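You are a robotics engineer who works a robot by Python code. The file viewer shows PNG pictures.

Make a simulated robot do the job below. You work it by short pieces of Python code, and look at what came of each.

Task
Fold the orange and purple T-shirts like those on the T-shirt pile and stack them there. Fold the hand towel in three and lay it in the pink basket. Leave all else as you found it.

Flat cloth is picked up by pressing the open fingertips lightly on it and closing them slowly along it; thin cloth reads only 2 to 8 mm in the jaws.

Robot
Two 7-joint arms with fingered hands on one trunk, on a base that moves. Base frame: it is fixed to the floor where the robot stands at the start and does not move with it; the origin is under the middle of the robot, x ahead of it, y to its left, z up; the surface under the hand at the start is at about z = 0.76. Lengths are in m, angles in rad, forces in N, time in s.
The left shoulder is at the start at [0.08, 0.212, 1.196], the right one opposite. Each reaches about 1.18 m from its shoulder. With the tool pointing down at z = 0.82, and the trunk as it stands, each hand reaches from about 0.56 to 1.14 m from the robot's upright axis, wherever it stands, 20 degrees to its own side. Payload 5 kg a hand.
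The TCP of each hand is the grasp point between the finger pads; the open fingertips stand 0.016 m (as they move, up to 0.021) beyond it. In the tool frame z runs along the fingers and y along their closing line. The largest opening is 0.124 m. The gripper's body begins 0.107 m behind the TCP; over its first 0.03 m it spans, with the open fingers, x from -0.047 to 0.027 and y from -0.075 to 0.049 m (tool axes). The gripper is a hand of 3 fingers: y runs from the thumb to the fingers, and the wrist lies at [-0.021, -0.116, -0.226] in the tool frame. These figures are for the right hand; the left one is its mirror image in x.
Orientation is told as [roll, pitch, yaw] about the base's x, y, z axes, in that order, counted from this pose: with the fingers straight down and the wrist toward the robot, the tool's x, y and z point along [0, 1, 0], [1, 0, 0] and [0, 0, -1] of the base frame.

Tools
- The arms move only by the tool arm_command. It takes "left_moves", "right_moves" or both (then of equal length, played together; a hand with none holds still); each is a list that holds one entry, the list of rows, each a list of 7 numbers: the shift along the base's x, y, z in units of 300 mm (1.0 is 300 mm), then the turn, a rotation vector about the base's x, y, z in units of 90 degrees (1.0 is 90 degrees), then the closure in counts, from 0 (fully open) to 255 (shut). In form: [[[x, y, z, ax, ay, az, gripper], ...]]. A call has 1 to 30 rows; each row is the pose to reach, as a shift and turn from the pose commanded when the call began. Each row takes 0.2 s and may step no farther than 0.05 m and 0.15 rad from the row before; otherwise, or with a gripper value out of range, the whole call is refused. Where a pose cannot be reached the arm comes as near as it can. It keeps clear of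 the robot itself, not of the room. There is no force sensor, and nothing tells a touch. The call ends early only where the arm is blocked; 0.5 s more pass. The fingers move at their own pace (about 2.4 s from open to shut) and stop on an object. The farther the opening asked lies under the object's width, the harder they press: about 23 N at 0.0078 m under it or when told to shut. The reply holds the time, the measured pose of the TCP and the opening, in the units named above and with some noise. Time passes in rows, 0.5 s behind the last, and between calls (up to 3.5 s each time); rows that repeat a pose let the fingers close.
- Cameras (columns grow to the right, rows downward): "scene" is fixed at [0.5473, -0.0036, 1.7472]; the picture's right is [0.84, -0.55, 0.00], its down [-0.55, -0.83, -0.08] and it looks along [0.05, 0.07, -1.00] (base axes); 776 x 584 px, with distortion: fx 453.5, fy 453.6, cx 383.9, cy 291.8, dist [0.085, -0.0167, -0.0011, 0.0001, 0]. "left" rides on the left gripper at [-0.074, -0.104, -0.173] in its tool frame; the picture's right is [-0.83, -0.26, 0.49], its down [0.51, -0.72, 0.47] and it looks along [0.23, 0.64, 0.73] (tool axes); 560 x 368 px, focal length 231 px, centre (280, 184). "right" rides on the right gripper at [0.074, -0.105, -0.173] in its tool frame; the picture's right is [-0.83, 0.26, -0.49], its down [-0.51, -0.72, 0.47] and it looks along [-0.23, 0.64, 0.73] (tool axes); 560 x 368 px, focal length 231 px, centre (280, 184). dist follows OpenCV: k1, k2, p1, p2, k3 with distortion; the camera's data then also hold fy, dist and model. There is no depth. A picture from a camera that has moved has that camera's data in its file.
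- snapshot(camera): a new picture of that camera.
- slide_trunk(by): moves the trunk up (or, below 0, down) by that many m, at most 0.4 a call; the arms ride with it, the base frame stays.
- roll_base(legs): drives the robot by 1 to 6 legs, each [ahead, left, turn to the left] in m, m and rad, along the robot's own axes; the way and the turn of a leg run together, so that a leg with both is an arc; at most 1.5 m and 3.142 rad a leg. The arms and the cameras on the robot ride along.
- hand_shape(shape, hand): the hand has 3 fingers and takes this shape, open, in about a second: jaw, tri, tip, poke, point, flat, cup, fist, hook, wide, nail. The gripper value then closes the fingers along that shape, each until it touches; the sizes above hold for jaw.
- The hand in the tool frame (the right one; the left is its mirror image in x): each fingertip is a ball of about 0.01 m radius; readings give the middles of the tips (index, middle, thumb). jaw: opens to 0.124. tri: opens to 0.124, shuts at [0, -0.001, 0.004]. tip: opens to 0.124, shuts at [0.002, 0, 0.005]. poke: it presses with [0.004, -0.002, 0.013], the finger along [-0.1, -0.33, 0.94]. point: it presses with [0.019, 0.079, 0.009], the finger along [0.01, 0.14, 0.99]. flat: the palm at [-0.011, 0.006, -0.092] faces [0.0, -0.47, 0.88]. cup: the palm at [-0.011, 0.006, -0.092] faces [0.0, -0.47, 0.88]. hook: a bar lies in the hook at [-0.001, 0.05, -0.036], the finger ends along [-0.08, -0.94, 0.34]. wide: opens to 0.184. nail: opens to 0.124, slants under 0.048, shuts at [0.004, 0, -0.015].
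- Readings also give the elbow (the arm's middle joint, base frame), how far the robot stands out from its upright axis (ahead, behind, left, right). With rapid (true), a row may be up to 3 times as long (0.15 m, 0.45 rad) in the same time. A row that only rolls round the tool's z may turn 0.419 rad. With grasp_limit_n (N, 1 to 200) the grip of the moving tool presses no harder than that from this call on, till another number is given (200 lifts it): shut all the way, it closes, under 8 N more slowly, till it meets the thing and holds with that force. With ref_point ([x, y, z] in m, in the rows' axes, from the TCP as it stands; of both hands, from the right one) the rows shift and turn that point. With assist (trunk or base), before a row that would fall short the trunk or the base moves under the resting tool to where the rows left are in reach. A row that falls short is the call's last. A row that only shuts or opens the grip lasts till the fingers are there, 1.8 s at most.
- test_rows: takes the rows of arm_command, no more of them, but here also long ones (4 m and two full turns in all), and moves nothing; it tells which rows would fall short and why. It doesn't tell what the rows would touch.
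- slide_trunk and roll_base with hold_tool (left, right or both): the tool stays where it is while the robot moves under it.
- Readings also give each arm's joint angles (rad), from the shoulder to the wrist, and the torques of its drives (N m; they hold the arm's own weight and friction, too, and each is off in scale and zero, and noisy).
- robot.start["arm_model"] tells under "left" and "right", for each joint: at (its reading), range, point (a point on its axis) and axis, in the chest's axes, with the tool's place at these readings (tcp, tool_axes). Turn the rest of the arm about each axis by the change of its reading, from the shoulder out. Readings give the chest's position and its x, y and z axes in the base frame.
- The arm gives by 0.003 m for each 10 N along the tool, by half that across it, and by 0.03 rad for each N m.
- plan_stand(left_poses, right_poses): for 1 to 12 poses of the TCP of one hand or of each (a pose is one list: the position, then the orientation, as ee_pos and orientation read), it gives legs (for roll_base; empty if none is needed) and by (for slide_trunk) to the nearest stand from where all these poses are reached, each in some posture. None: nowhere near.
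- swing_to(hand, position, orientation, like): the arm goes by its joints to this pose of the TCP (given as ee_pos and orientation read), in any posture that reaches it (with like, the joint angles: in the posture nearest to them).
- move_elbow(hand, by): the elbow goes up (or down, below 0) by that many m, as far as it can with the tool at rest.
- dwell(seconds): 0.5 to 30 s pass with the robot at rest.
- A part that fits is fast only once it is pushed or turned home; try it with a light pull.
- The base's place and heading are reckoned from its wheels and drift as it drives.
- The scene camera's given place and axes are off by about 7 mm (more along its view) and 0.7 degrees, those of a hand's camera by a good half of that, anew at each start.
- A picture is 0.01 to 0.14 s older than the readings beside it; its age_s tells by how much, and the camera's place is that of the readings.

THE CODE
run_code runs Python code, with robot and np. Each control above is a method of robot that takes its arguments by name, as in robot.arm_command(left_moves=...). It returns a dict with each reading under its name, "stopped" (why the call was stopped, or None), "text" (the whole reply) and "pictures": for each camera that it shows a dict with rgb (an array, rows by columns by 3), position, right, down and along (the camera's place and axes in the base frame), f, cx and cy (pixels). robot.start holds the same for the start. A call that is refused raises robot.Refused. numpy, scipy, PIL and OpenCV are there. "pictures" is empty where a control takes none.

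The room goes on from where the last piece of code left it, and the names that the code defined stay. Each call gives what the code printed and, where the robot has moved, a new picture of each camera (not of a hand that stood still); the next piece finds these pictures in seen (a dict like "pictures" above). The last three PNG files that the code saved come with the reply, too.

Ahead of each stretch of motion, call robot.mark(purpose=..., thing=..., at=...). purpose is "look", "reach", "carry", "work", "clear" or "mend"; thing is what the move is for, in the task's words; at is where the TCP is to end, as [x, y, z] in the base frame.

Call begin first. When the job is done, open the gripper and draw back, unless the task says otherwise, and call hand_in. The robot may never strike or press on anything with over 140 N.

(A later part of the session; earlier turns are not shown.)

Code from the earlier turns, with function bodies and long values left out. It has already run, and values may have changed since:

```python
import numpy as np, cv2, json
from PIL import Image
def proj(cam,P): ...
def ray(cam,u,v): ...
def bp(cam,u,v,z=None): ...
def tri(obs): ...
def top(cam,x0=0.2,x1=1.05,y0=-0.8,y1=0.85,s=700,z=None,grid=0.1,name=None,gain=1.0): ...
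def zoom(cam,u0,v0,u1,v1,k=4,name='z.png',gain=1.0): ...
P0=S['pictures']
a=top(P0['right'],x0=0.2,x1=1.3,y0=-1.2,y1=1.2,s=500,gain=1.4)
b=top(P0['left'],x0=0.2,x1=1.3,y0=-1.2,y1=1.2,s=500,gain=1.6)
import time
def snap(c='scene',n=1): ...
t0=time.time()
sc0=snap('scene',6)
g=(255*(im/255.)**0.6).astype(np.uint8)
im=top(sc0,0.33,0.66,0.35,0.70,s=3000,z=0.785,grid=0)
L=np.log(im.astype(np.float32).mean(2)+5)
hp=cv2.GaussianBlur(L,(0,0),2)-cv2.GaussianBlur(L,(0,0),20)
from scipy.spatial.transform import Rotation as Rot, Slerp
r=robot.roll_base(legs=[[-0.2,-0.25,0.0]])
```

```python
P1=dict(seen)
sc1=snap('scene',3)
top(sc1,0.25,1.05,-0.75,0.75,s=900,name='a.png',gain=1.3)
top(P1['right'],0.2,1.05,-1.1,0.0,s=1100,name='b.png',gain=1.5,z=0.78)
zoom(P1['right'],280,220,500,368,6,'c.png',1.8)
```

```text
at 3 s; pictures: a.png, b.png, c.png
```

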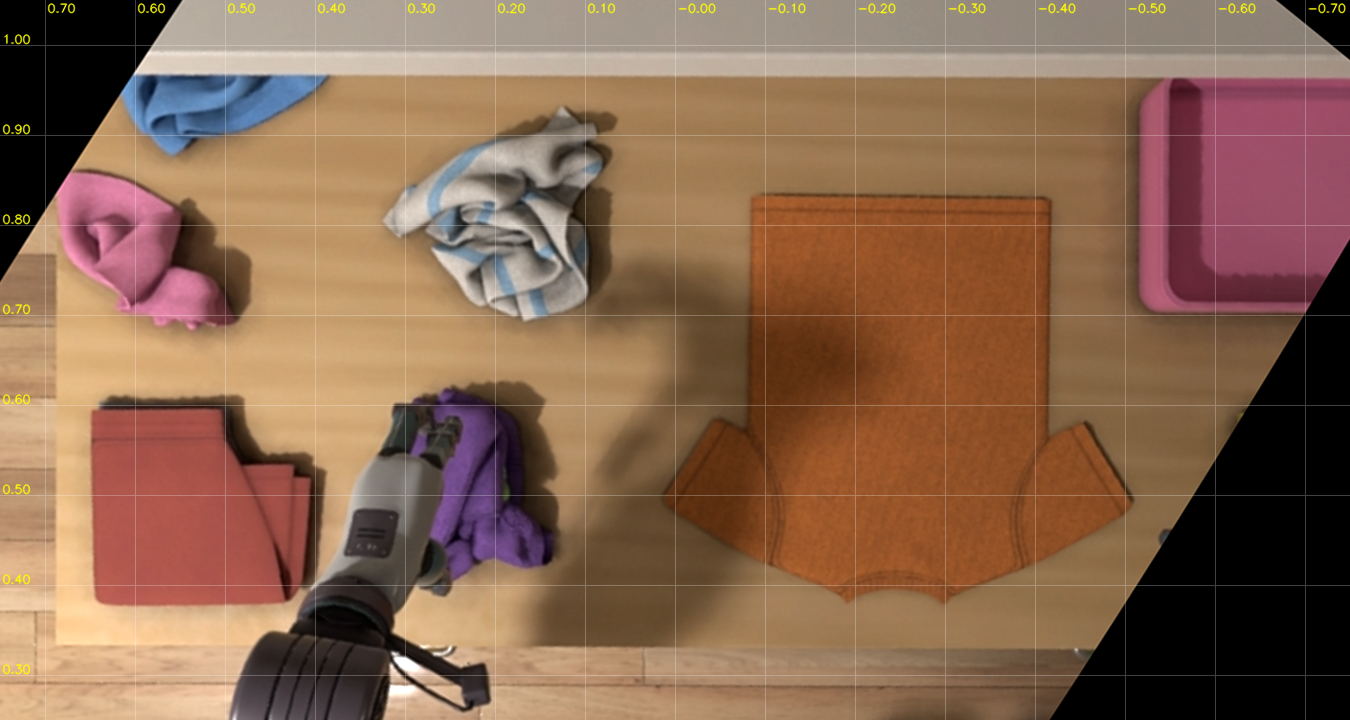

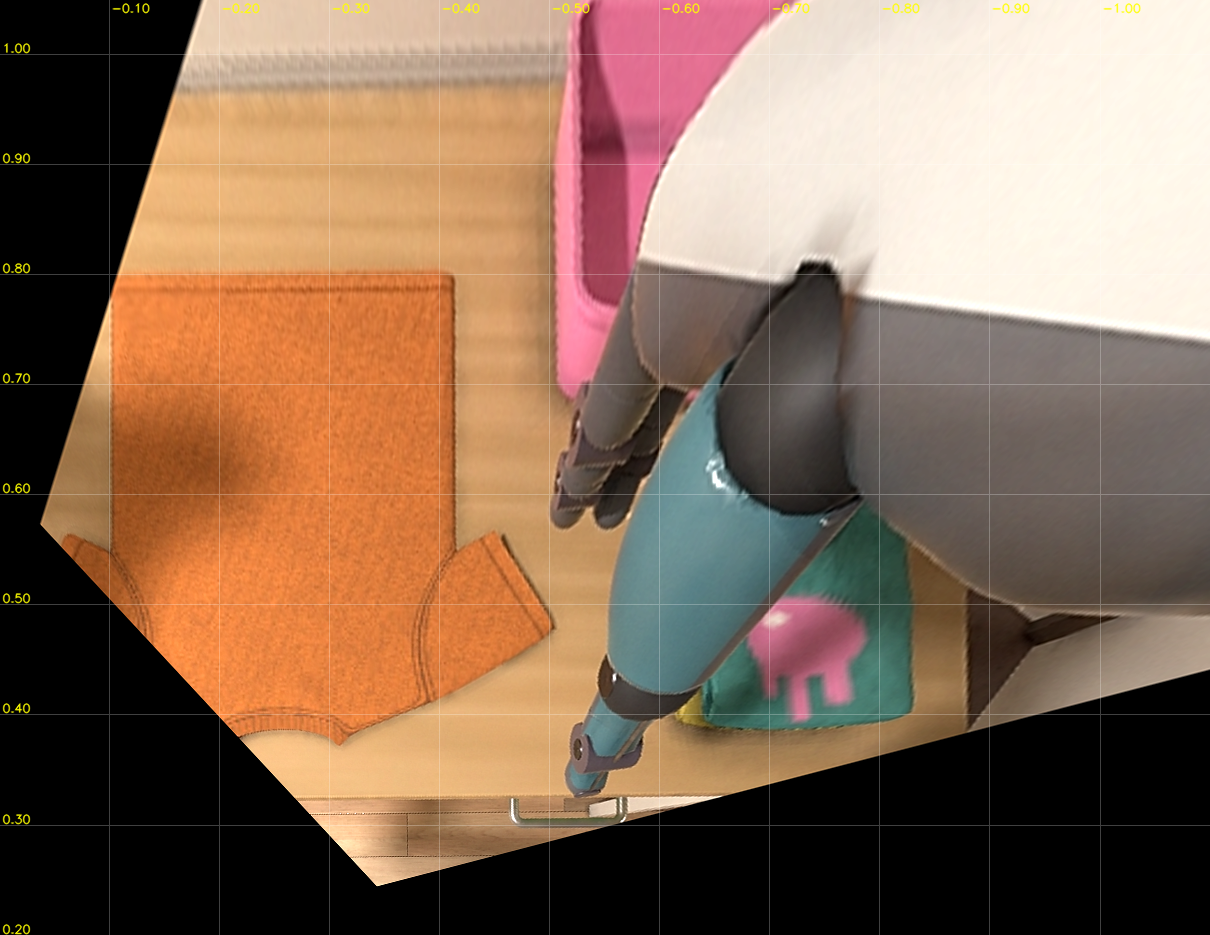

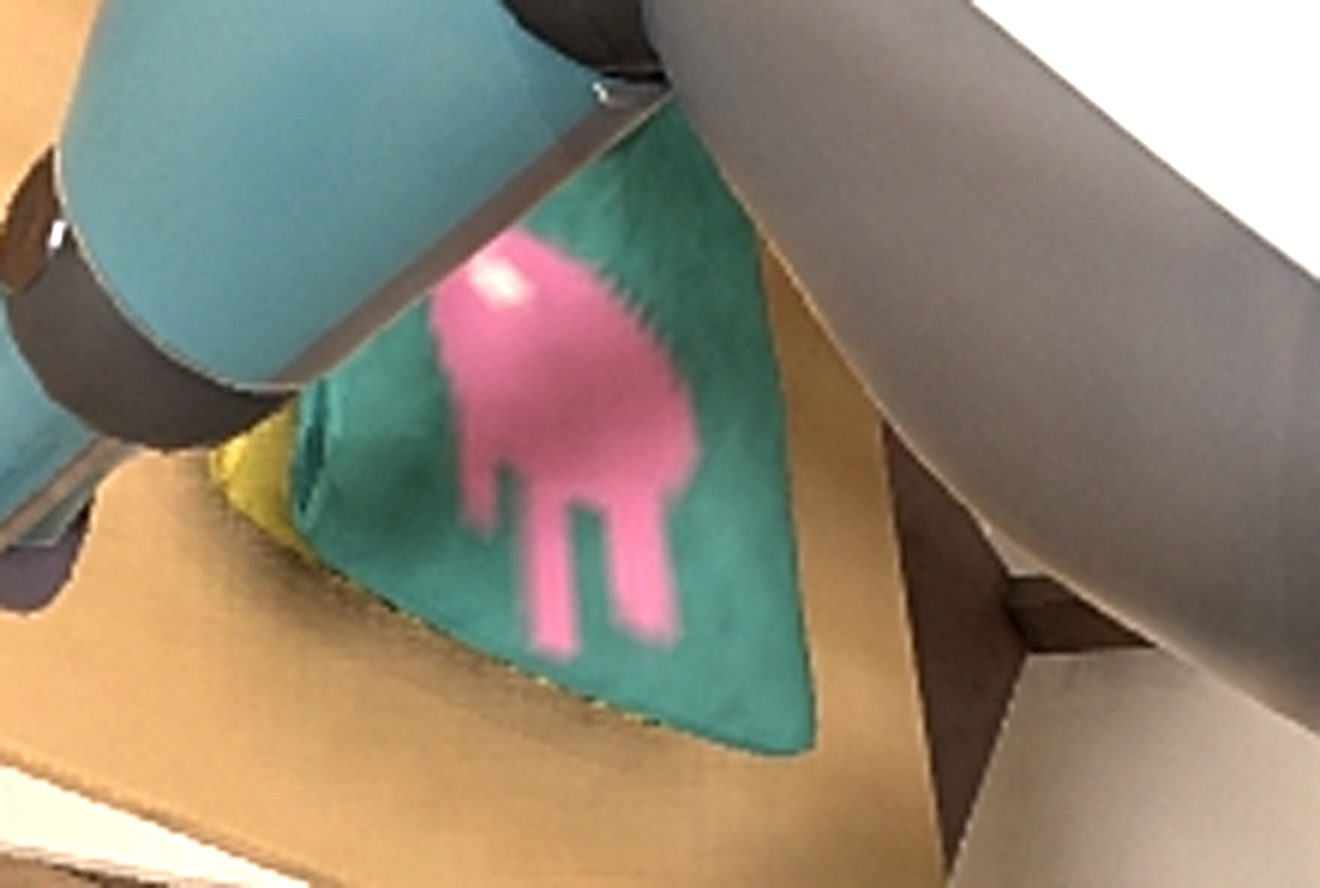

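```python
c=P1['right']
for uv in [(280+945/6,220+880/6),(280+1030/6,220+655/6),(280+1150/6,220+645/6),(280+1010/6,220+600/6)]:
    print(uv,bp(c,*uv,z=0.0).round(3),bp(c,*uv,z=0.08).round(3),bp(c,*uv,z=0.4).round(3))
R0=np.array([[0,1,0],[1,0,0],[0,0,-1.]])
def E(roll=0,pitch=0,yaw=0):  # degrees -> rotation counted from the straight-down pose
    return Rot.from_euler('xyz',[roll,pitch,yaw],degrees=True)
def YP(yaw=0,pitch=0,roll=0): return E(roll,pitch,yaw)
ST={}
LAST=[r]
def sync(r,hands=('left','right')):
    for h in hands:
        g=ST.get(h,{}).get('g',0)
        ST[h]={'p':np.array(r[h+'_ee_pos'],float),'R':Rot.from_euler('xyz',r[h+'_orientation']),'g':g}
sync(r)
def W(w): return float(np.clip(255*(1-w/0.124),0,255))
def show(r):
    print('t',r['t'],'stopped',r['stopped'])
    for h in ('left','right'):
        print(' ',h,np.round(r[h+'_ee_pos'],4),np.round(np.degrees(r[h+'_orientation']),1),'w',r[h+'_width'],'cmd',ST[h]['p'].round(4),'q',r[h+'_joint angles'],'elb',r[h+'_elbow'])
def rows_of(h,traj):
    s=ST[h]; out=[]
    for p,R,g in traj:
        out.append([float(v) for v in list((np.asarray(p)-s['p'])/0.3)+list((R*s['R'].inv()).as_rotvec()/(np.pi/2))+[g]])
    return out
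def line(h,p=None,R=None,g=None,n=None,start=None,vmax=0.04,wmax=0.12,ease=True):
    s=start if start is not None else (ST[h]['p'],ST[h]['R'],ST[h]['g'])
    p=s[0] if p is None else np.asarray(p,float); R=s[1] if R is None else R; g=s[2] if g is None else g
    rv=(R*s[1].inv()).as_rotvec()
    if n is None: n=max(1,int(np.ceil(max(np.linalg.norm(p-s[0])/vmax,np.linalg.norm(rv)/wmax)*(1.25 if ease else 1))))
    out=[]
    for i in range(1,n+1):
        t=i/n; a=(0.5*t+0.5*(3*t*t-2*t**3)) if ease else t
        out.append((s[0]+a*(p-s[0]),Rot.from_rotvec(a*rv)*s[1],s[2]+t*(g-s[2])))
    return out
def pad(tr,n): return list(tr)+[tr[-1]]*(n-len(tr))
def test(L=None,Rr=None):
    kw={}
    n=max(len(L or []),len(Rr or []))
    if L: kw['left_moves']=[rows_of('left',pad(L,n))]
    if Rr: kw['right_moves']=[rows_of('right',pad(Rr,n))]
    t=robot.test_rows(**kw); print(t['text']); return t
def play(L=None,Rr=None,quiet=False,**opt):
    n=max(len(L or []),len(Rr or []))
    if L: L=pad(L,n)
    if Rr: Rr=pad(Rr,n)
    for i in range(0,n,30):
        kw=dict(opt)
        if L: kw['left_moves']=[rows_of('left',L[i:i+30])]
        if Rr: kw['right_moves']=[rows_of('right',Rr[i:i+30])]
        r=robot.arm_command(**kw); LAST[0]=r
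        for h,tr in (('left',L),('right',Rr)):
            if tr:
                p,R,g=tr[min(i+30,n)-1]; ST[h]={'p':np.array(p,float),'R':R,'g':g}
        if r['stopped']:
            print(r['text']); sync(r,[h for h,tr in (('left',L),('right',Rr)) if tr]); break
    if not quiet: show(r)
    return r
def camat(h,p,R):
    M=R.as_matrix()@R0; sg=1 if h=='right' else -1
    o=np.array([0.074*sg,-0.105,-0.173])
    rt=np.array([-0.83,0.26*sg,-0.49*sg]);dn=np.array([-0.51*sg,-0.72,0.47]);al=np.array([-0.23*sg,0.64,0.73])
    return dict(position=np.asarray(p)+M@o,right=M@rt,down=M@dn,along=M@al,f=231.3,cx=280.,cy=184.)
pile=np.array([[0.385,-0.62,0.8],[0.385,-0.84,0.8],[0.62,-0.62,0.8],[0.62,-0.84,0.8]])
for p,R in [([0.42,-0.70,0.98],YP(-60)),([0.40,-0.76,0.98],YP(-45)),([0.42,-0.62,1.0],YP(-80)),([0.45,-0.6,0.98],E(0,0,-60)*Rot.identity())]:
    print(p,proj(camat('right',p,R),pile).round().tolist())
    test(Rr=[(np.array(p),R,0)])
```

```text
(437.5, 366.66666666666663) [ 0.634 -2.096  0.   ] [ 0.608 -1.972  0.08 ] [ 0.506 -1.472  0.4  ]
(451.66666666666663, 329.1666666666667) [ 0.907 -2.316  0.   ] [ 0.862 -2.175  0.08 ] [ 0.679 -1.611  0.4  ]
(471.66666666666663, 327.5) [ 1.002 -2.578  0.   ] [ 0.949 -2.418  0.08 ] [ 0.738 -1.776  0.4  ]
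(448.33333333333337, 320.0) [ 0.96  -2.297  0.   ] [ 0.91  -2.157  0.08 ] [ 0.712 -1.599  0.4  ]
[0.42, -0.7, 0.98] [[187.0, 335.0], [294.0, 240.0], [93.0, 182.0], [223.0, 142.0]]
every row is in reach
right fingertips at the last pose, as now bent (base frame): [[0.463, -0.758, 0.976], [0.442, -0.771, 0.975], [0.384, -0.638, 0.978]]
[0.4, -0.76, 0.98] [[109.0, 333.0], [270.0, 261.0], [77.0, 153.0], [223.0, 146.0]]
every row is in reach
right fingertips at the last pose, as now bent (base frame): [[0.456, -0.805, 0.976], [0.439, -0.823, 0.975], [0.349, -0.71, 0.978]]
[0.42, -0.62, 1.0] [[237.0, 286.0], [290.0, 194.0], [108.0, 192.0], [203.0, 124.0]]
every row is in reach
right fingertips at the last pose, as now bent (base frame): [[0.441, -0.689, 0.996], [0.417, -0.694, 0.995], [0.407, -0.55, 0.998]]
[0.45, -0.6, 0.98] [[258.0, 299.0], [330.0, 227.0], [174.0, 174.0], [266.0, 141.0]]
every row is in reach
right fingertips at the last pose, as now bent (base frame): [[0.493, -0.658, 0.976], [0.472, -0.671, 0.975], [0.414, -0.538, 0.978]]
at 3 s; pictures: scene
```

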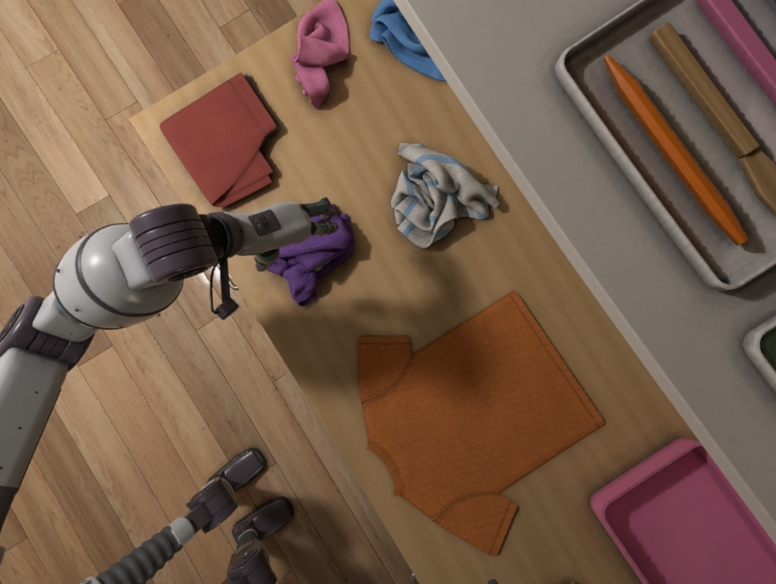

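```python
robot.mark(purpose='look',thing='T-shirt pile',at=[0.40,-0.78,0.98])
r=play(Rr=line('right',[0.40,-0.78,0.98],YP(-48)))
pr=snap('right',3); P2={'right':pr}
top(pr,0.25,1.05,-1.05,-0.4,s=1400,name='a.png',gain=1.5,z=0.79)
zoom(pr,20,80,320,368,4,'b.png',1.8)
```

```text
t 5.4 stopped None
  left [0.4938 0.2072 0.9441] [ 0.   0.1 -0.2] w 0.1238 cmd [0.4954 0.2092 0.9437] q [0.894, 0.817, 0.086, 1.983, 0.81, -1.635, 0.241] elb [0.0304, 0.3108, 0.9045]
  right [ 0.4003 -0.7806  0.9796] [  0.3   0.1 -47.9] w 0.124 cmd [ 0.4  -0.78  0.98] q [0.724, 1.264, 0.012, 2.175, 0.784, -1.766, 1.264] elb [-0.0571, -0.9215, 1.0642]
at 5 s; pictures: scene, right, a.png, b.png
```

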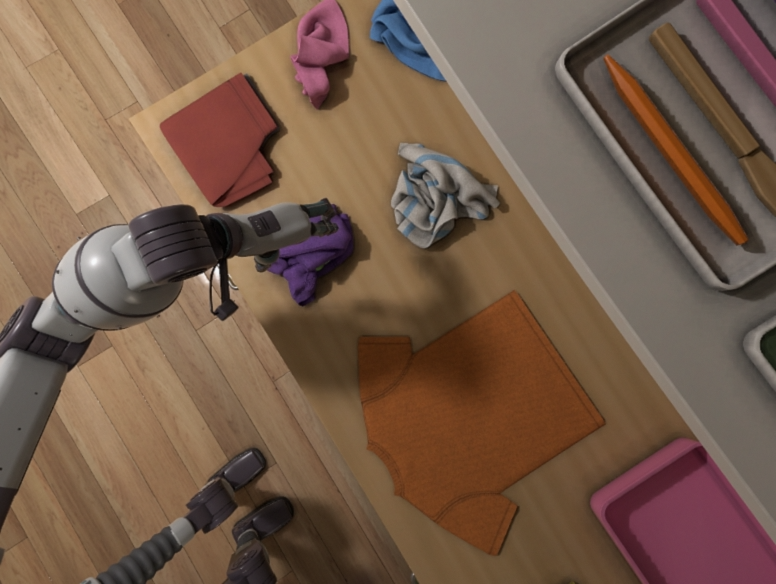

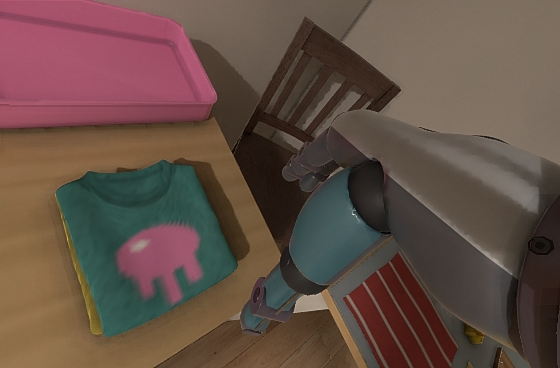

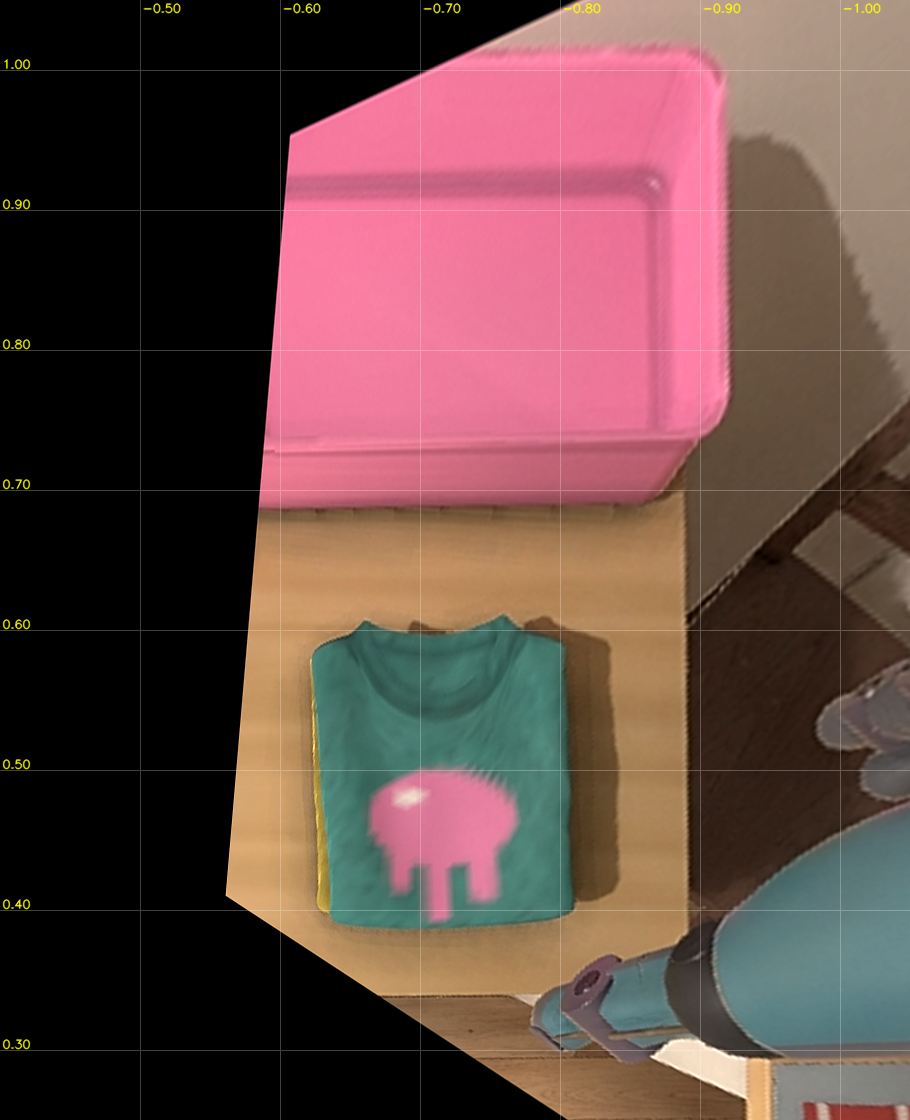

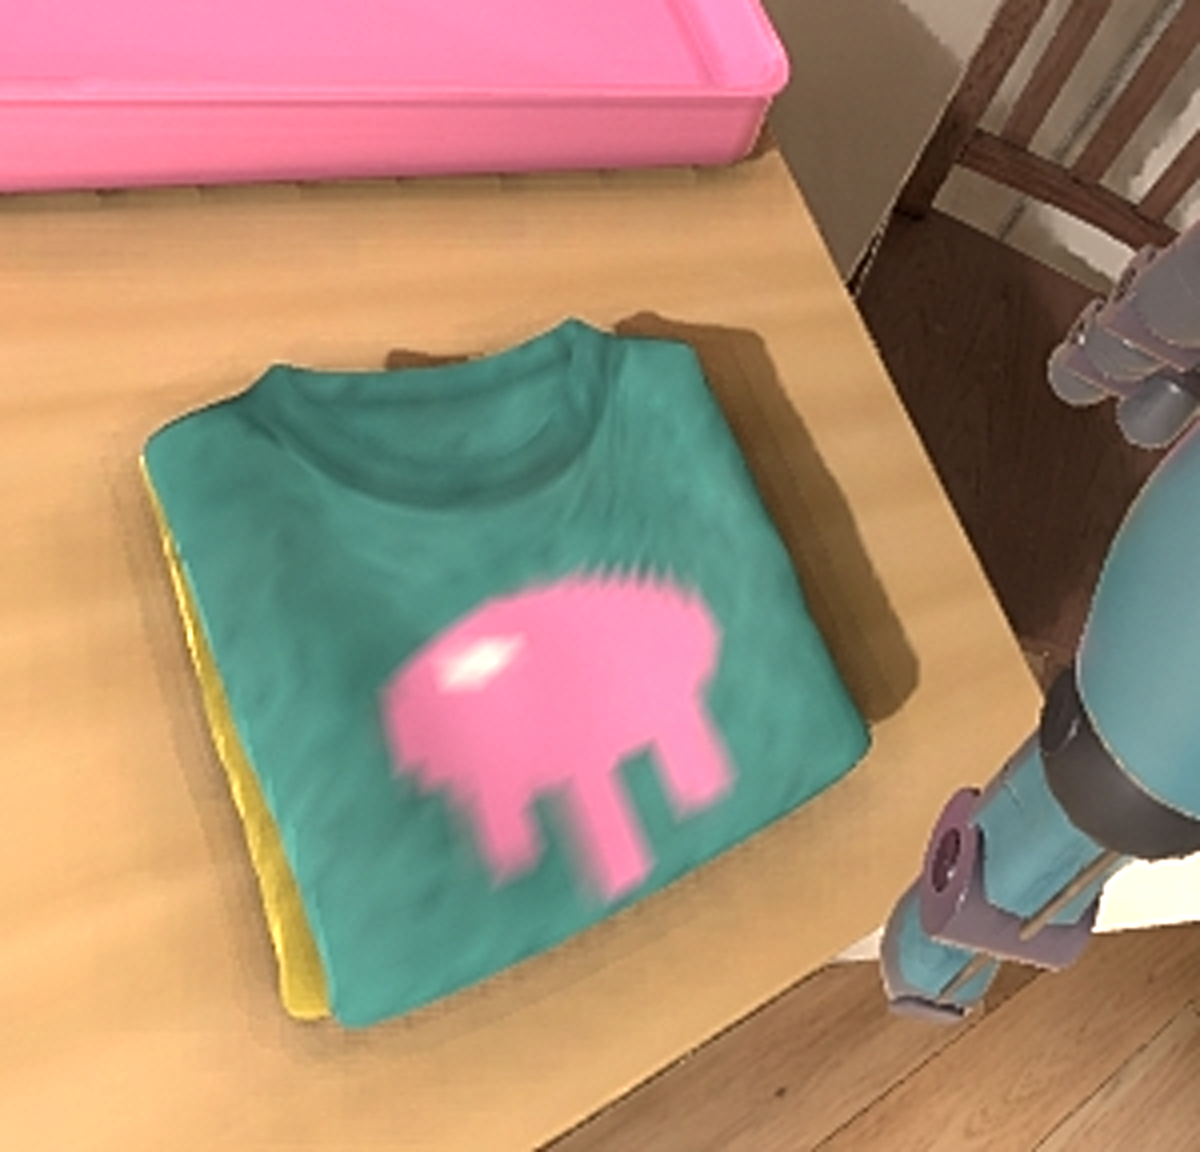

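```python
a=P1['right'];b=P2['right']
print('print highlight',tri([(a,280+500/6,220+278/6),(b,20+482/4,80+662/4)]))
print('print leg',tri([(a,280+553/6,220+655/6),(b,20+628/4,80+885/4)]))
print('print leg r',tri([(a,280+650/6,220+640/6),(b,20+712/4,80+798/4)]))
print('near right corner',tri([(a,280+808/6,220+748/6),(b,20+868/4,80+748/4)]))
for z in (0.79,0.80):
  print(z,[bp(b,20+u/4,80+v/4,z)[:2].round(3).tolist() for u,v in [(145,445),(695,345),(870,748),(340,1025),(277,365),(575,320)]])
im=top(sc1,0.35,0.87,-0.55,0.05,s=2000,z=0.764,grid=0.05,gain=1.4,name='a.png')
# cart at the right
for z in (0.5,0.6,0.7,0.76,0.85): print(z,bp(b,322,290,z).round(2),bp(b,362,366,z).round(2),bp(b,388,238,z).round(2))
for dx in (0,0.05,0.1,0.15):
    print('--- base forward',dx)
    t=robot.test_rows(left_moves=[rows_of('left',[(np.array([0.81-dx,-0.41,0.78]),YP(-85),0),(np.array([0.81-dx,-0.26,0.78]),YP(-90),0)])],
                  right_moves=[rows_of('right',[(np.array([0.495-dx,-0.50,0.78]),YP(85),0),(np.array([0.495-dx,-0.18,0.78]),YP(90),0)])]); print(t['text'])
```

```text
print highlight (array([ 0.47847501, -0.69323308,  0.79373239]), [0.0, 0.0])
print leg (array([ 0.39047102, -0.71398556,  0.79372833]), [0.0017, 0.0017])
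print leg r (array([ 0.40421944, -0.74660887,  0.79527022]), [0.0016, 0.0016])
near right corner (array([ 0.3968515 , -0.80608582,  0.79451238]), [0.0009, 0.0009])
0.79 [[0.582, -0.624], [0.588, -0.805], [0.398, -0.808], [0.393, -0.637], [0.605, -0.662], [0.609, -0.761]]
0.8 [[0.577, -0.625], [0.583, -0.801], [0.397, -0.804], [0.393, -0.637], [0.599, -0.661], [0.603, -0.758]]
0.5 [ 0.22 -1.17  0.5 ] [-0.02 -1.17  0.5 ] [ 0.23 -1.65  0.5 ]
0.6 [ 0.25 -1.09  0.6 ] [ 0.05 -1.09  0.6 ] [ 0.25 -1.49  0.6 ]
0.7 [ 0.27 -1.01  0.7 ] [ 0.11 -1.01  0.7 ] [ 0.28 -1.34  0.7 ]
0.76 [ 0.29 -0.96  0.76] [ 0.14 -0.97  0.76] [ 0.29 -1.25  0.76]
0.85 [ 0.31 -0.89  0.85] [ 0.2  -0.9   0.85] [ 0.31 -1.11  0.85]
--- base forward 0
left hand would fall short: row 1, 2 (row 1: the arm is stretched; short by 0.072 m and 0.14 rad; the last pose is in reach with the trunk moved by -0.2 m; with assist the robot looks for a place from which the rows are in reach)
left fingertips at the last pose, as now bent (base frame): [[0.799, -0.332, 0.777], [0.824, -0.332, 0.776], [0.808, -0.189, 0.778]]
right fingertips at the last pose, as now bent (base frame): [[0.486, -0.11, 0.776], [0.511, -0.109, 0.775], [0.495, -0.253, 0.778]]
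--- base forward 0.05
left hand would fall short: row 1, 2 (row 1: the arm is stretched; short by 0.018 m and 0.035 rad; another posture of the arm reaches the last pose; with assist the robot looks for a place from which the rows are in reach)
left fingertips at the last pose, as now bent (base frame): [[0.749, -0.332, 0.777], [0.774, -0.332, 0.776], [0.758, -0.189, 0.778]]
right fingertips at the last pose, as now bent (base frame): [[0.436, -0.11, 0.776], [0.461, -0.109, 0.775], [0.445, -0.253, 0.778]]
--- base forward 0.1
every row is in reach
left fingertips at the last pose, as now bent (base frame): [[0.699, -0.332, 0.777], [0.724, -0.332, 0.776], [0.708, -0.189, 0.778]]
right fingertips at the last pose, as now bent (base frame): [[0.386, -0.11, 0.776], [0.411, -0.109, 0.775], [0.395, -0.253, 0.778]]
--- base forward 0.15
every row is in reach
left fingertips at the last pose, as now bent (base frame): [[0.649, -0.332, 0.777], [0.674, -0.332, 0.776], [0.658, -0.189, 0.778]]
right fingertips at the last pose, as now bent (base frame): [[0.336, -0.11, 0.776], [0.361, -0.109, 0.775], [0.345, -0.253, 0.778]]
at 5 s; pictures: scene, a.png
```

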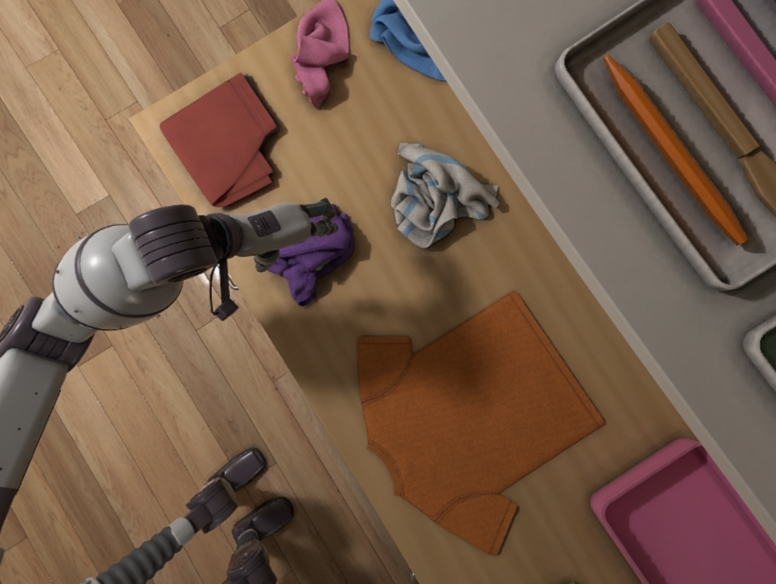

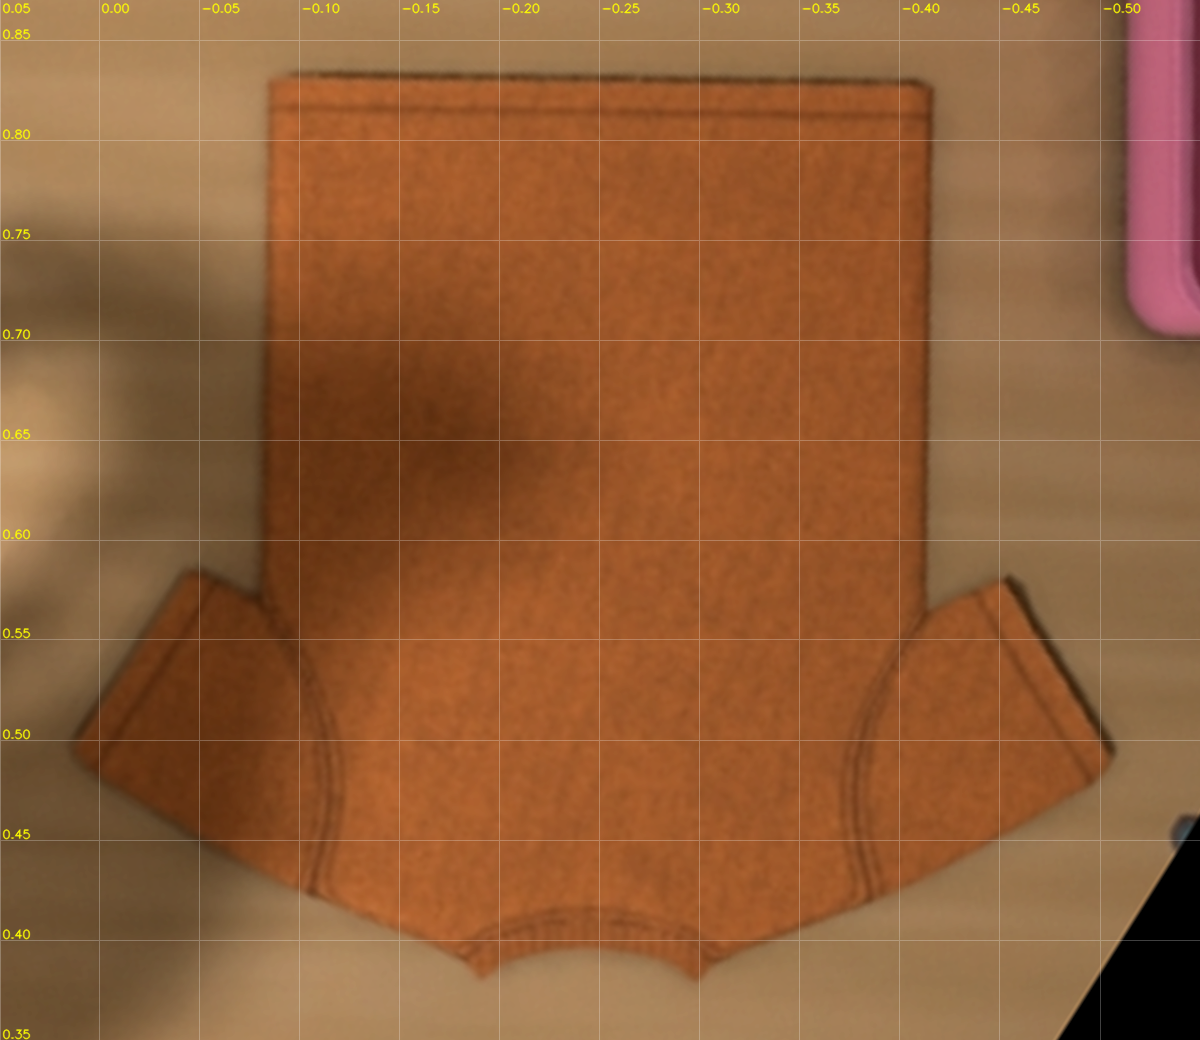

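```python
def tst(dx,dy,L=None,Rr=None):
    o=np.array([dx,dy,0]); kw={}
    n=max(len(L or []),len(Rr or []))
    if L: kw['left_moves']=[rows_of('left',pad([(np.array(p)-o,R,0) for p,R in L],n))]
    if Rr: kw['right_moves']=[rows_of('right',pad([(np.array(p)-o,R,0) for p,R in Rr],n))]
    t=robot.test_rows(**kw); print('   ',[l for l in t['text'].split('\n') if 'fingertips' not in l])
for dx in (0.07,0.1):
    print('dx',dx)
    tst(dx,0,[([0.81,-0.41,0.78],YP(-85)),([0.81,-0.26,0.78],YP(-90))],[([0.495,-0.50,0.78],YP(85)),([0.495,-0.18,0.78],YP(90))])
    tst(dx,0,[([0.495,0.0,0.78],YP(-85)),([0.495,-0.32,0.78],YP(-90))],[([0.81,-0.09,0.78],YP(85)),([0.81,-0.24,0.78],YP(90))])
    for yw in (20,30,40):
        tst(dx,0,[([0.41,-0.175,0.78],YP(-yw)),([0.6,-0.175,0.95],YP(-yw)),([0.8,-0.175,0.8],YP(-yw))],[([0.41,-0.32,0.78],YP(yw)),([0.6,-0.32,0.95],YP(yw)),([0.8,-0.32,0.8],YP(yw))])
    print('pile')
    tst(dx,0,[([0.6,-0.18,0.78],YP(-30)),([0.6,-0.65,1.03],YP(-30)),([0.4,-0.65,0.82],YP(-30))],[([0.6,-0.32,0.78],YP(30)),([0.6,-0.79,1.03],YP(30)),([0.4,-0.79,0.82],YP(30))])
```

```text
dx 0.07
    ['every row is in reach']
    ['every row is in reach']
    ['every row is in reach']
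    ['every row is in reach']
    ['every row is in reach']
pile
    ['every row is in reach']
dx 0.1
    ['every row is in reach']
    ['every row is in reach']
    ['every row is in reach']
    ['every row is in reach']
    ['every row is in reach']
pile
    ['every row is in reach']
at 5 s; pictures: scene
```

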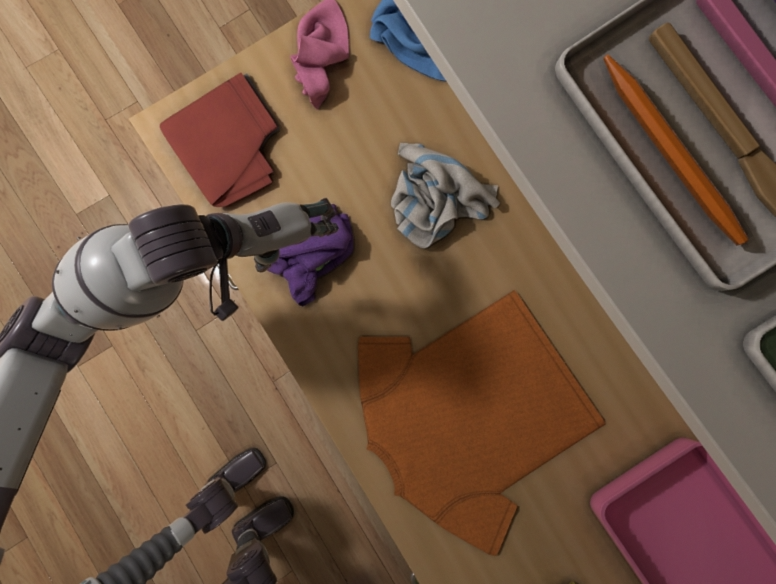

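```python
robot.mark(purpose='reach',thing='orange T-shirt',at=[0.497,-0.497,0.83])
r=robot.roll_base(legs=[[0.1,0,0]]); sync(r)
n=22
r=play(L=line('left',[0.803,-0.405,0.83],YP(-90),W(0.04),n=n),Rr=line('right',[0.497,-0.497,0.83],YP(90),W(0.04),n=n))
print(r['left_fingertips'],r['right_fingertips'],r['robot x, y, heading'],r['trunk travel left (down, up)'])
```

```text
t 12.1 stopped None
  left [ 0.803  -0.4026  0.8281] [ -0.1   0.  -90. ] w 0.0406 cmd [ 0.803 -0.405  0.83 ] q [1.676, -0.051, -0.745, 0.709, 1.22, -1.386, -1.077] elb [0.4296, -0.0905, 1.0255]
  right [ 0.4984 -0.4953  0.8293] [-0.1 -0.1 89.8] w 0.0403 cmd [ 0.497 -0.497  0.83 ] q [1.019, 0.911, -0.473, 1.953, 1.58, -1.473, -0.901] elb [0.1486, -0.8321, 0.9396]
[[-0.0074, 0.0281, 0.0041], [0.0151, 0.0286, 0.004], [-0.0005, -0.0292, 0.0023]] [[0.0078, 0.0282, 0.0045], [-0.0151, 0.0294, 0.0047], [-0.0004, -0.0288, 0.0032]] [-0.1003, -0.2497, -0.002] [-0.39, 0.173]
at 12 s; pictures: scene, right, left
```

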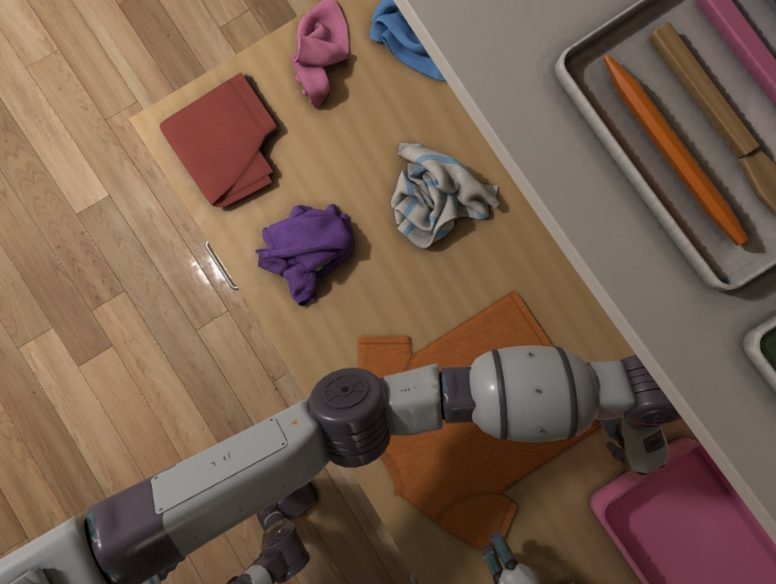

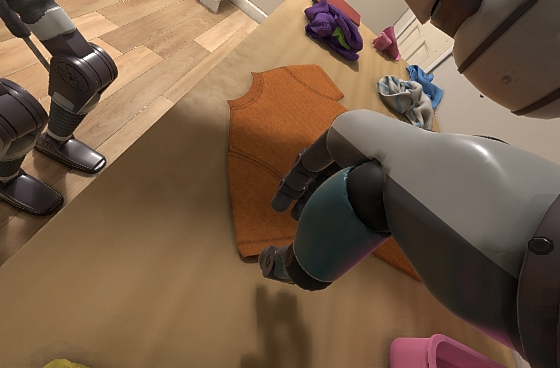

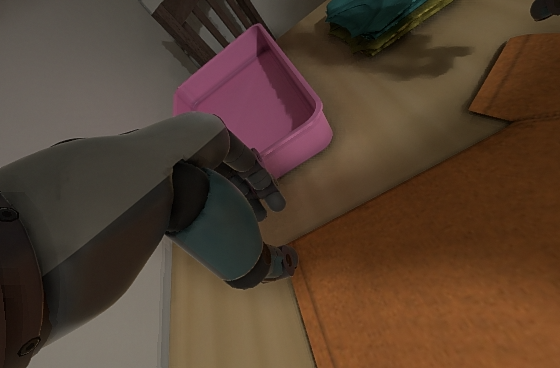

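```python
def tips(r,h):
    M=Rot.from_euler('xyz',r[h+'_orientation']).as_matrix()@R0
    return np.array(r[h+'_ee_pos'])+np.array(r[h+'_fingertips'])@M.T
def ovl(cam,pts,box,k=4,gain=1.6,rad=None,col=(0,255,0)):
    u0,v0,u1,v1=box
    im=zoom(cam,u0,v0,u1,v1,k,None,gain).copy()
    for P in pts:
        uv=proj(cam,np.array(P)); 
        if np.isnan(uv).any(): continue
        c=(int((uv[0]-u0+.5)*k),int((uv[1]-v0+.5)*k))
        rr=3 if rad is None else int(k*cam['f']*rad/((np.array(P)-cam['position'])@cam['along']))
        cv2.circle(im,c,rr,col,1,cv2.LINE_AA)
    return im
P3=dict(seen)
a=ovl(P3['right'],tips(r,'right'),(200,140,360,320),4,1.8,0.01)
b=ovl(P3['left'],tips(r,'left'),(200,140,360,320),4,2.4,0.01)
Image.fromarray(np.hstack([a,b])).save('a.png')
a=top(P3['right'],0.35,0.9,-0.6,0.05,s=1000,z=0.764,grid=0.05,gain=1.6)
b=top(P3['left'],0.35,0.9,-0.6,0.05,s=1000,z=0.764,grid=0.05,gain=2.2)
Image.fromarray(np.hstack([a,b])).save('b.png')
zoom(P3['left'],300,0,500,90,6,'c.png',2.5)
```

```text
at 12 s; pictures: a.png, b.png, c.png
```

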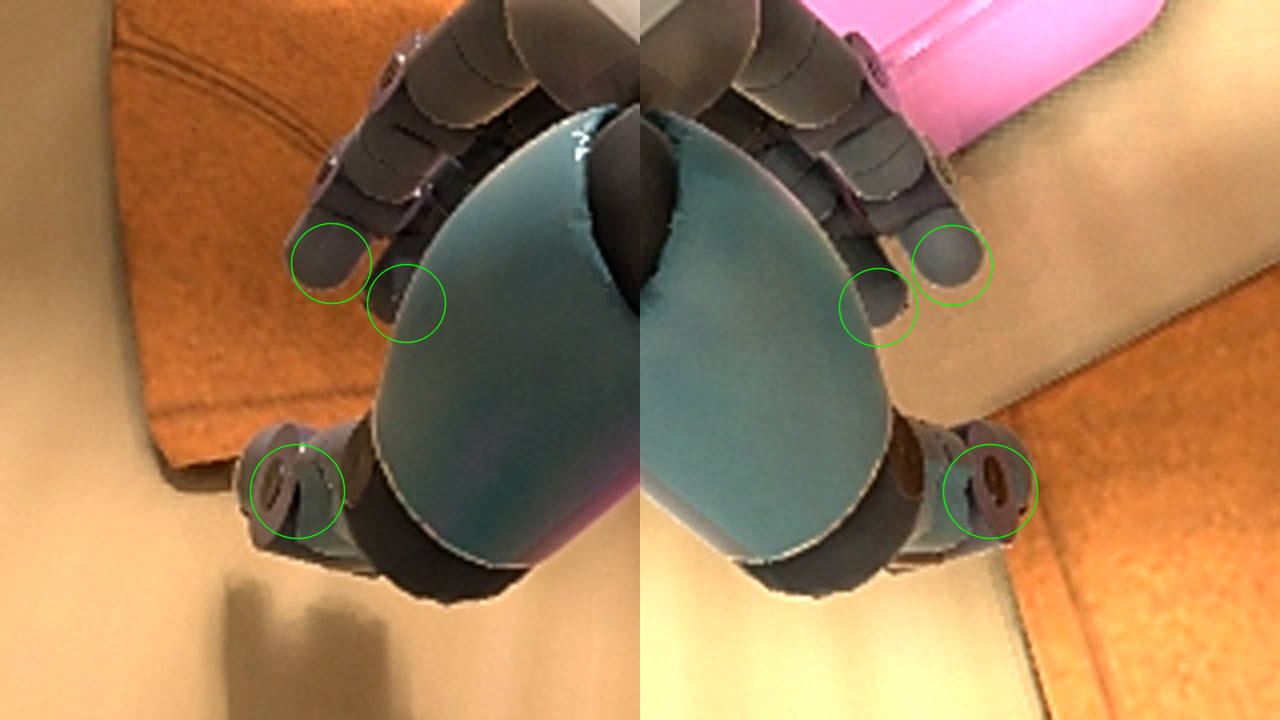

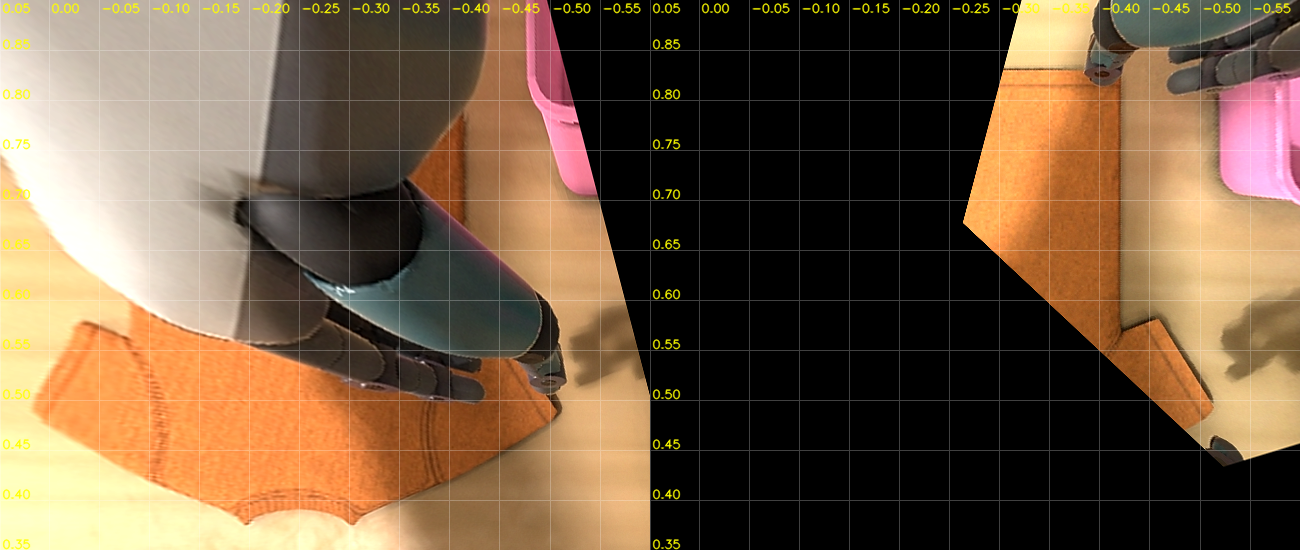

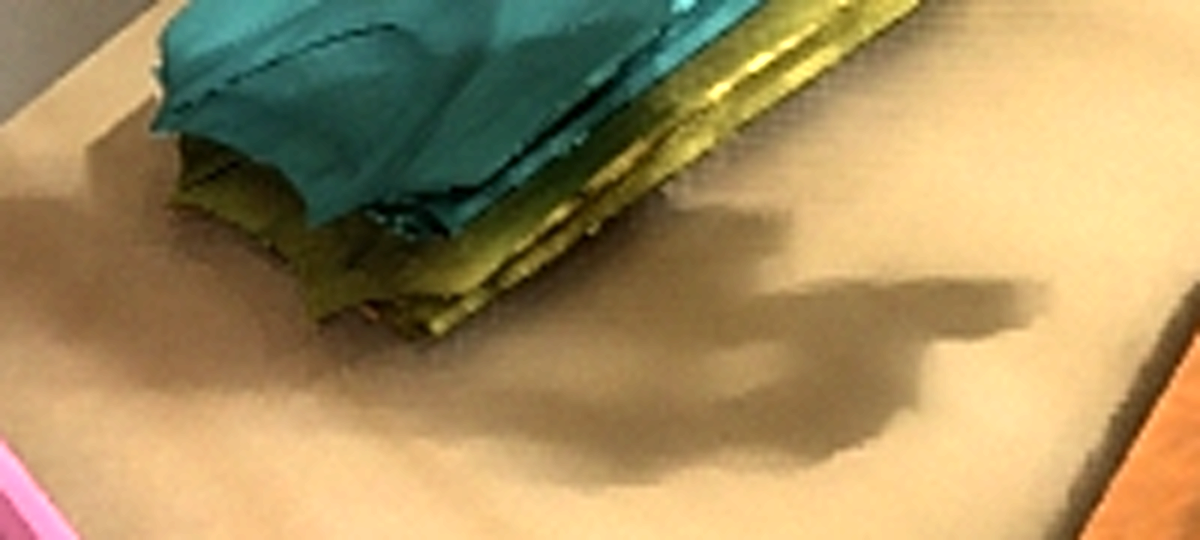

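```python
def meas(n=4):
    rs=[robot.snapshot(camera='right') for i in range(n)]
    o={}
    for k in ('left_ee_pos','right_ee_pos','left_orientation','right_orientation','left_fingertips','right_fingertips','left_width','right_width','left_joint torques','right_joint torques'):
        o[k]=np.mean([x[k] for x in rs],0)
    return o
def rep(m,hands=('left','right')):
    for h in hands:
        print(h,'pos',np.round(m[h+'_ee_pos'],4),'dev mm',np.round(1000*(m[h+'_ee_pos']-ST[h]['p']),1),'ori',np.round(np.degrees(m[h+'_orientation']),1),'w %.4f'%m[h+'_width'],'\n    tips',np.round(m[h+'_fingertips'],4).tolist(),'tipz',tips(m,h)[:,2].round(4),'tq',np.round(m[h+'_joint torques'],1))
m=meas(); rep(m)
for h in ST: ST[h]['p']=m[h+'_ee_pos'].copy()
robot.mark(purpose='reach',thing='orange T-shirt',at=[0.496,-0.497,0.773])
L=line('left',[0.805,-0.408,0.782],n=3); L+=line('left',[0.805,-0.408,0.773],n=3,start=L[-1])
Rr=line('right',[0.496,-0.497,0.782],n=3); Rr+=line('right',[0.496,-0.497,0.773],n=3,start=Rr[-1])
r=play(L,Rr,quiet=True); m=meas(); rep(m)
```

```text
Traceback (most recent call last):
  File "code13", line 11, in <module>
    m=meas(); rep(m)
  File "code13", line 6, in meas
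    o[k]=np.mean([x[k] for x in rs],0)
                  ~^^^
KeyError: 'left_ee_pos'
at 12 s; pictures: none, as the robot has not moved
```

```python
print(robot.snapshot(camera='right').keys())
def rep(m,hands=('left','right')):
    for h in hands:
        print(h,'pos',np.round(m[h+'_ee_pos'],4),'dev mm',np.round(1000*(np.array(m[h+'_ee_pos'])-ST[h]['p']),1),'ori',np.round(np.degrees(m[h+'_orientation']),1),'w %.4f'%m[h+'_width'],'\n    tips',np.round(m[h+'_fingertips'],4).tolist(),'tipz',tips(m,h)[:,2].round(4),'tq',np.round(m[h+'_joint torques'],1))
rep(r)
for h in ST: ST[h]['p']=0.35*ST[h]['p']+0.65*np.array(r[h+'_ee_pos'])
robot.mark(purpose='reach',thing='orange T-shirt',at=[0.496,-0.497,0.773])
L=line('left',[0.805,-0.408,0.782],n=3); L+=line('left',[0.805,-0.408,0.773],n=3,start=L[-1])
Rr=line('right',[0.496,-0.497,0.782],n=3); Rr+=line('right',[0.496,-0.497,0.773],n=3,start=Rr[-1])
r=play(L,Rr,quiet=True); rep(r)
```

```text
dict_keys(['stopped', 'text', 'taken', 'pictures'])
left pos [ 0.803  -0.4026  0.8281] dev mm [ 0.   2.4 -1.9] ori [ -0.1   0.  -90. ] w 0.0406 
    tips [[-0.0074, 0.0281, 0.0041], [0.0151, 0.0286, 0.004], [-0.0005, -0.0292, 0.0023]] tipz [0.824  0.8241 0.8258] tq [51.8 -3.5  6.4 11.8  1.7  0.5  0.2]
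right pos [ 0.4984 -0.4953  0.8293] dev mm [ 1.4  1.7 -0.7] ori [-0.1 -0.1 89.8] w 0.0403 
    tips [[0.0078, 0.0282, 0.0045], [-0.0151, 0.0294, 0.0047], [-0.0004, -0.0288, 0.0032]] tipz [0.8248 0.8247 0.8261] tq [30.5 20.3 15.6  8.8  1.   0.7 -0. ]
left pos [ 0.8052 -0.4078  0.7765] dev mm [0.2 0.2 3.5] ori [  0.1   0.2 -89.9] w 0.0405 
    tips [[-0.0082, 0.0289, 0.0042], [0.0151, 0.0301, 0.0045], [0.0005, -0.0304, 0.0028]] tipz [0.7722 0.7719 0.7738] tq [47.7 -2.1  5.6  6.9  1.2  0.1  0.1]
right pos [ 0.4961 -0.4968  0.7776] dev mm [0.1 0.2 4.6] ori [-0.3 -0.5 89.7] w 0.0396 
    tips [[0.0084, 0.0288, 0.0047], [-0.0166, 0.0292, 0.0051], [-0.0013, -0.0297, 0.0034]] tipz [0.7731 0.7728 0.7739] tq [24.2 20.7 12.4  7.2  0.1  0.2 -0.3]
at 14 s; pictures: scene, right, left
```

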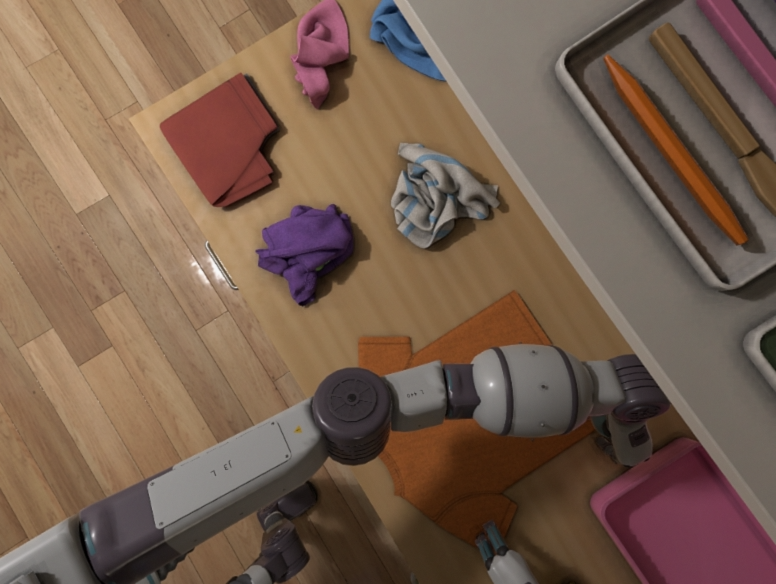

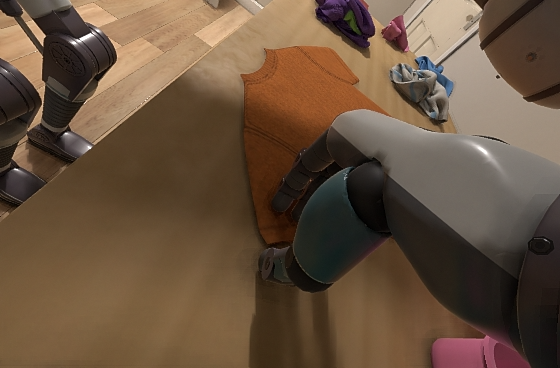

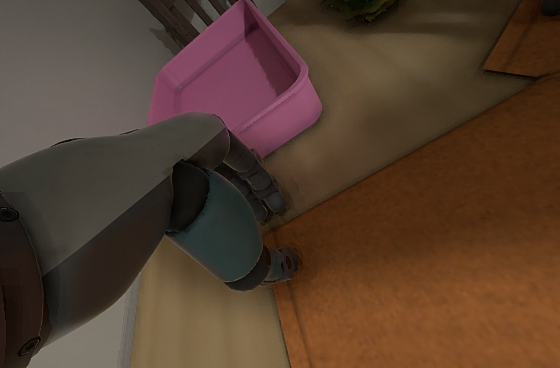

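```python
robot.mark(purpose='work',thing='orange T-shirt',at=[0.496,-0.475,0.80])
L=line('left',[0.805,-0.391,0.775],g=255,n=8,ease=False); L+=[L[-1]]*1
Rr=line('right',[0.496,-0.480,0.7755],g=255,n=8,ease=False); Rr+=[Rr[-1]]*1
L+=line('left',[0.805,-0.388,0.797],n=3,start=L[-1]); Rr+=line('right',[0.496,-0.474,0.802],n=3,start=Rr[-1])
r=play(L,Rr,quiet=True); rep(r)
def hands(name='a.png',box=(170,110,390,330),k=3,gr=1.9,gl=2.4):
    a=zoom(snap('right'),*box,k,None,gr); b=zoom(snap('left'),*box,k,None,gl)
    Image.fromarray(np.hstack([b,a])).save(name)
hands()
```

```text
left pos [ 0.8073 -0.3877  0.7962] dev mm [ 2.3  0.3 -0.8] ori [  0.   -0.1 -90. ] w 0.0002 
    tips [[-0.01, 0.0034, 0.0051], [0.0159, 0.0035, 0.0059], [-0.0001, -0.0068, 0.0035]] tipz [0.7911 0.7903 0.7927] tq [52.8 -2.6  7.6  8.1  1.8  0.4  0.1]
right pos [ 0.496  -0.4734  0.8004] dev mm [ 0.   0.6 -1.6] ori [-0.1  0.1 89.8] w 0.0002 
    tips [[0.0058, 0.0041, 0.0049], [-0.0163, 0.0039, 0.0047], [-0.0022, -0.0072, 0.0038]] tipz [0.7955 0.7957 0.7966] tq [30.2 18.5 15.1  9.2  1.   0.7 -0.2]
at 17 s; pictures: scene, right, left, a.png
```

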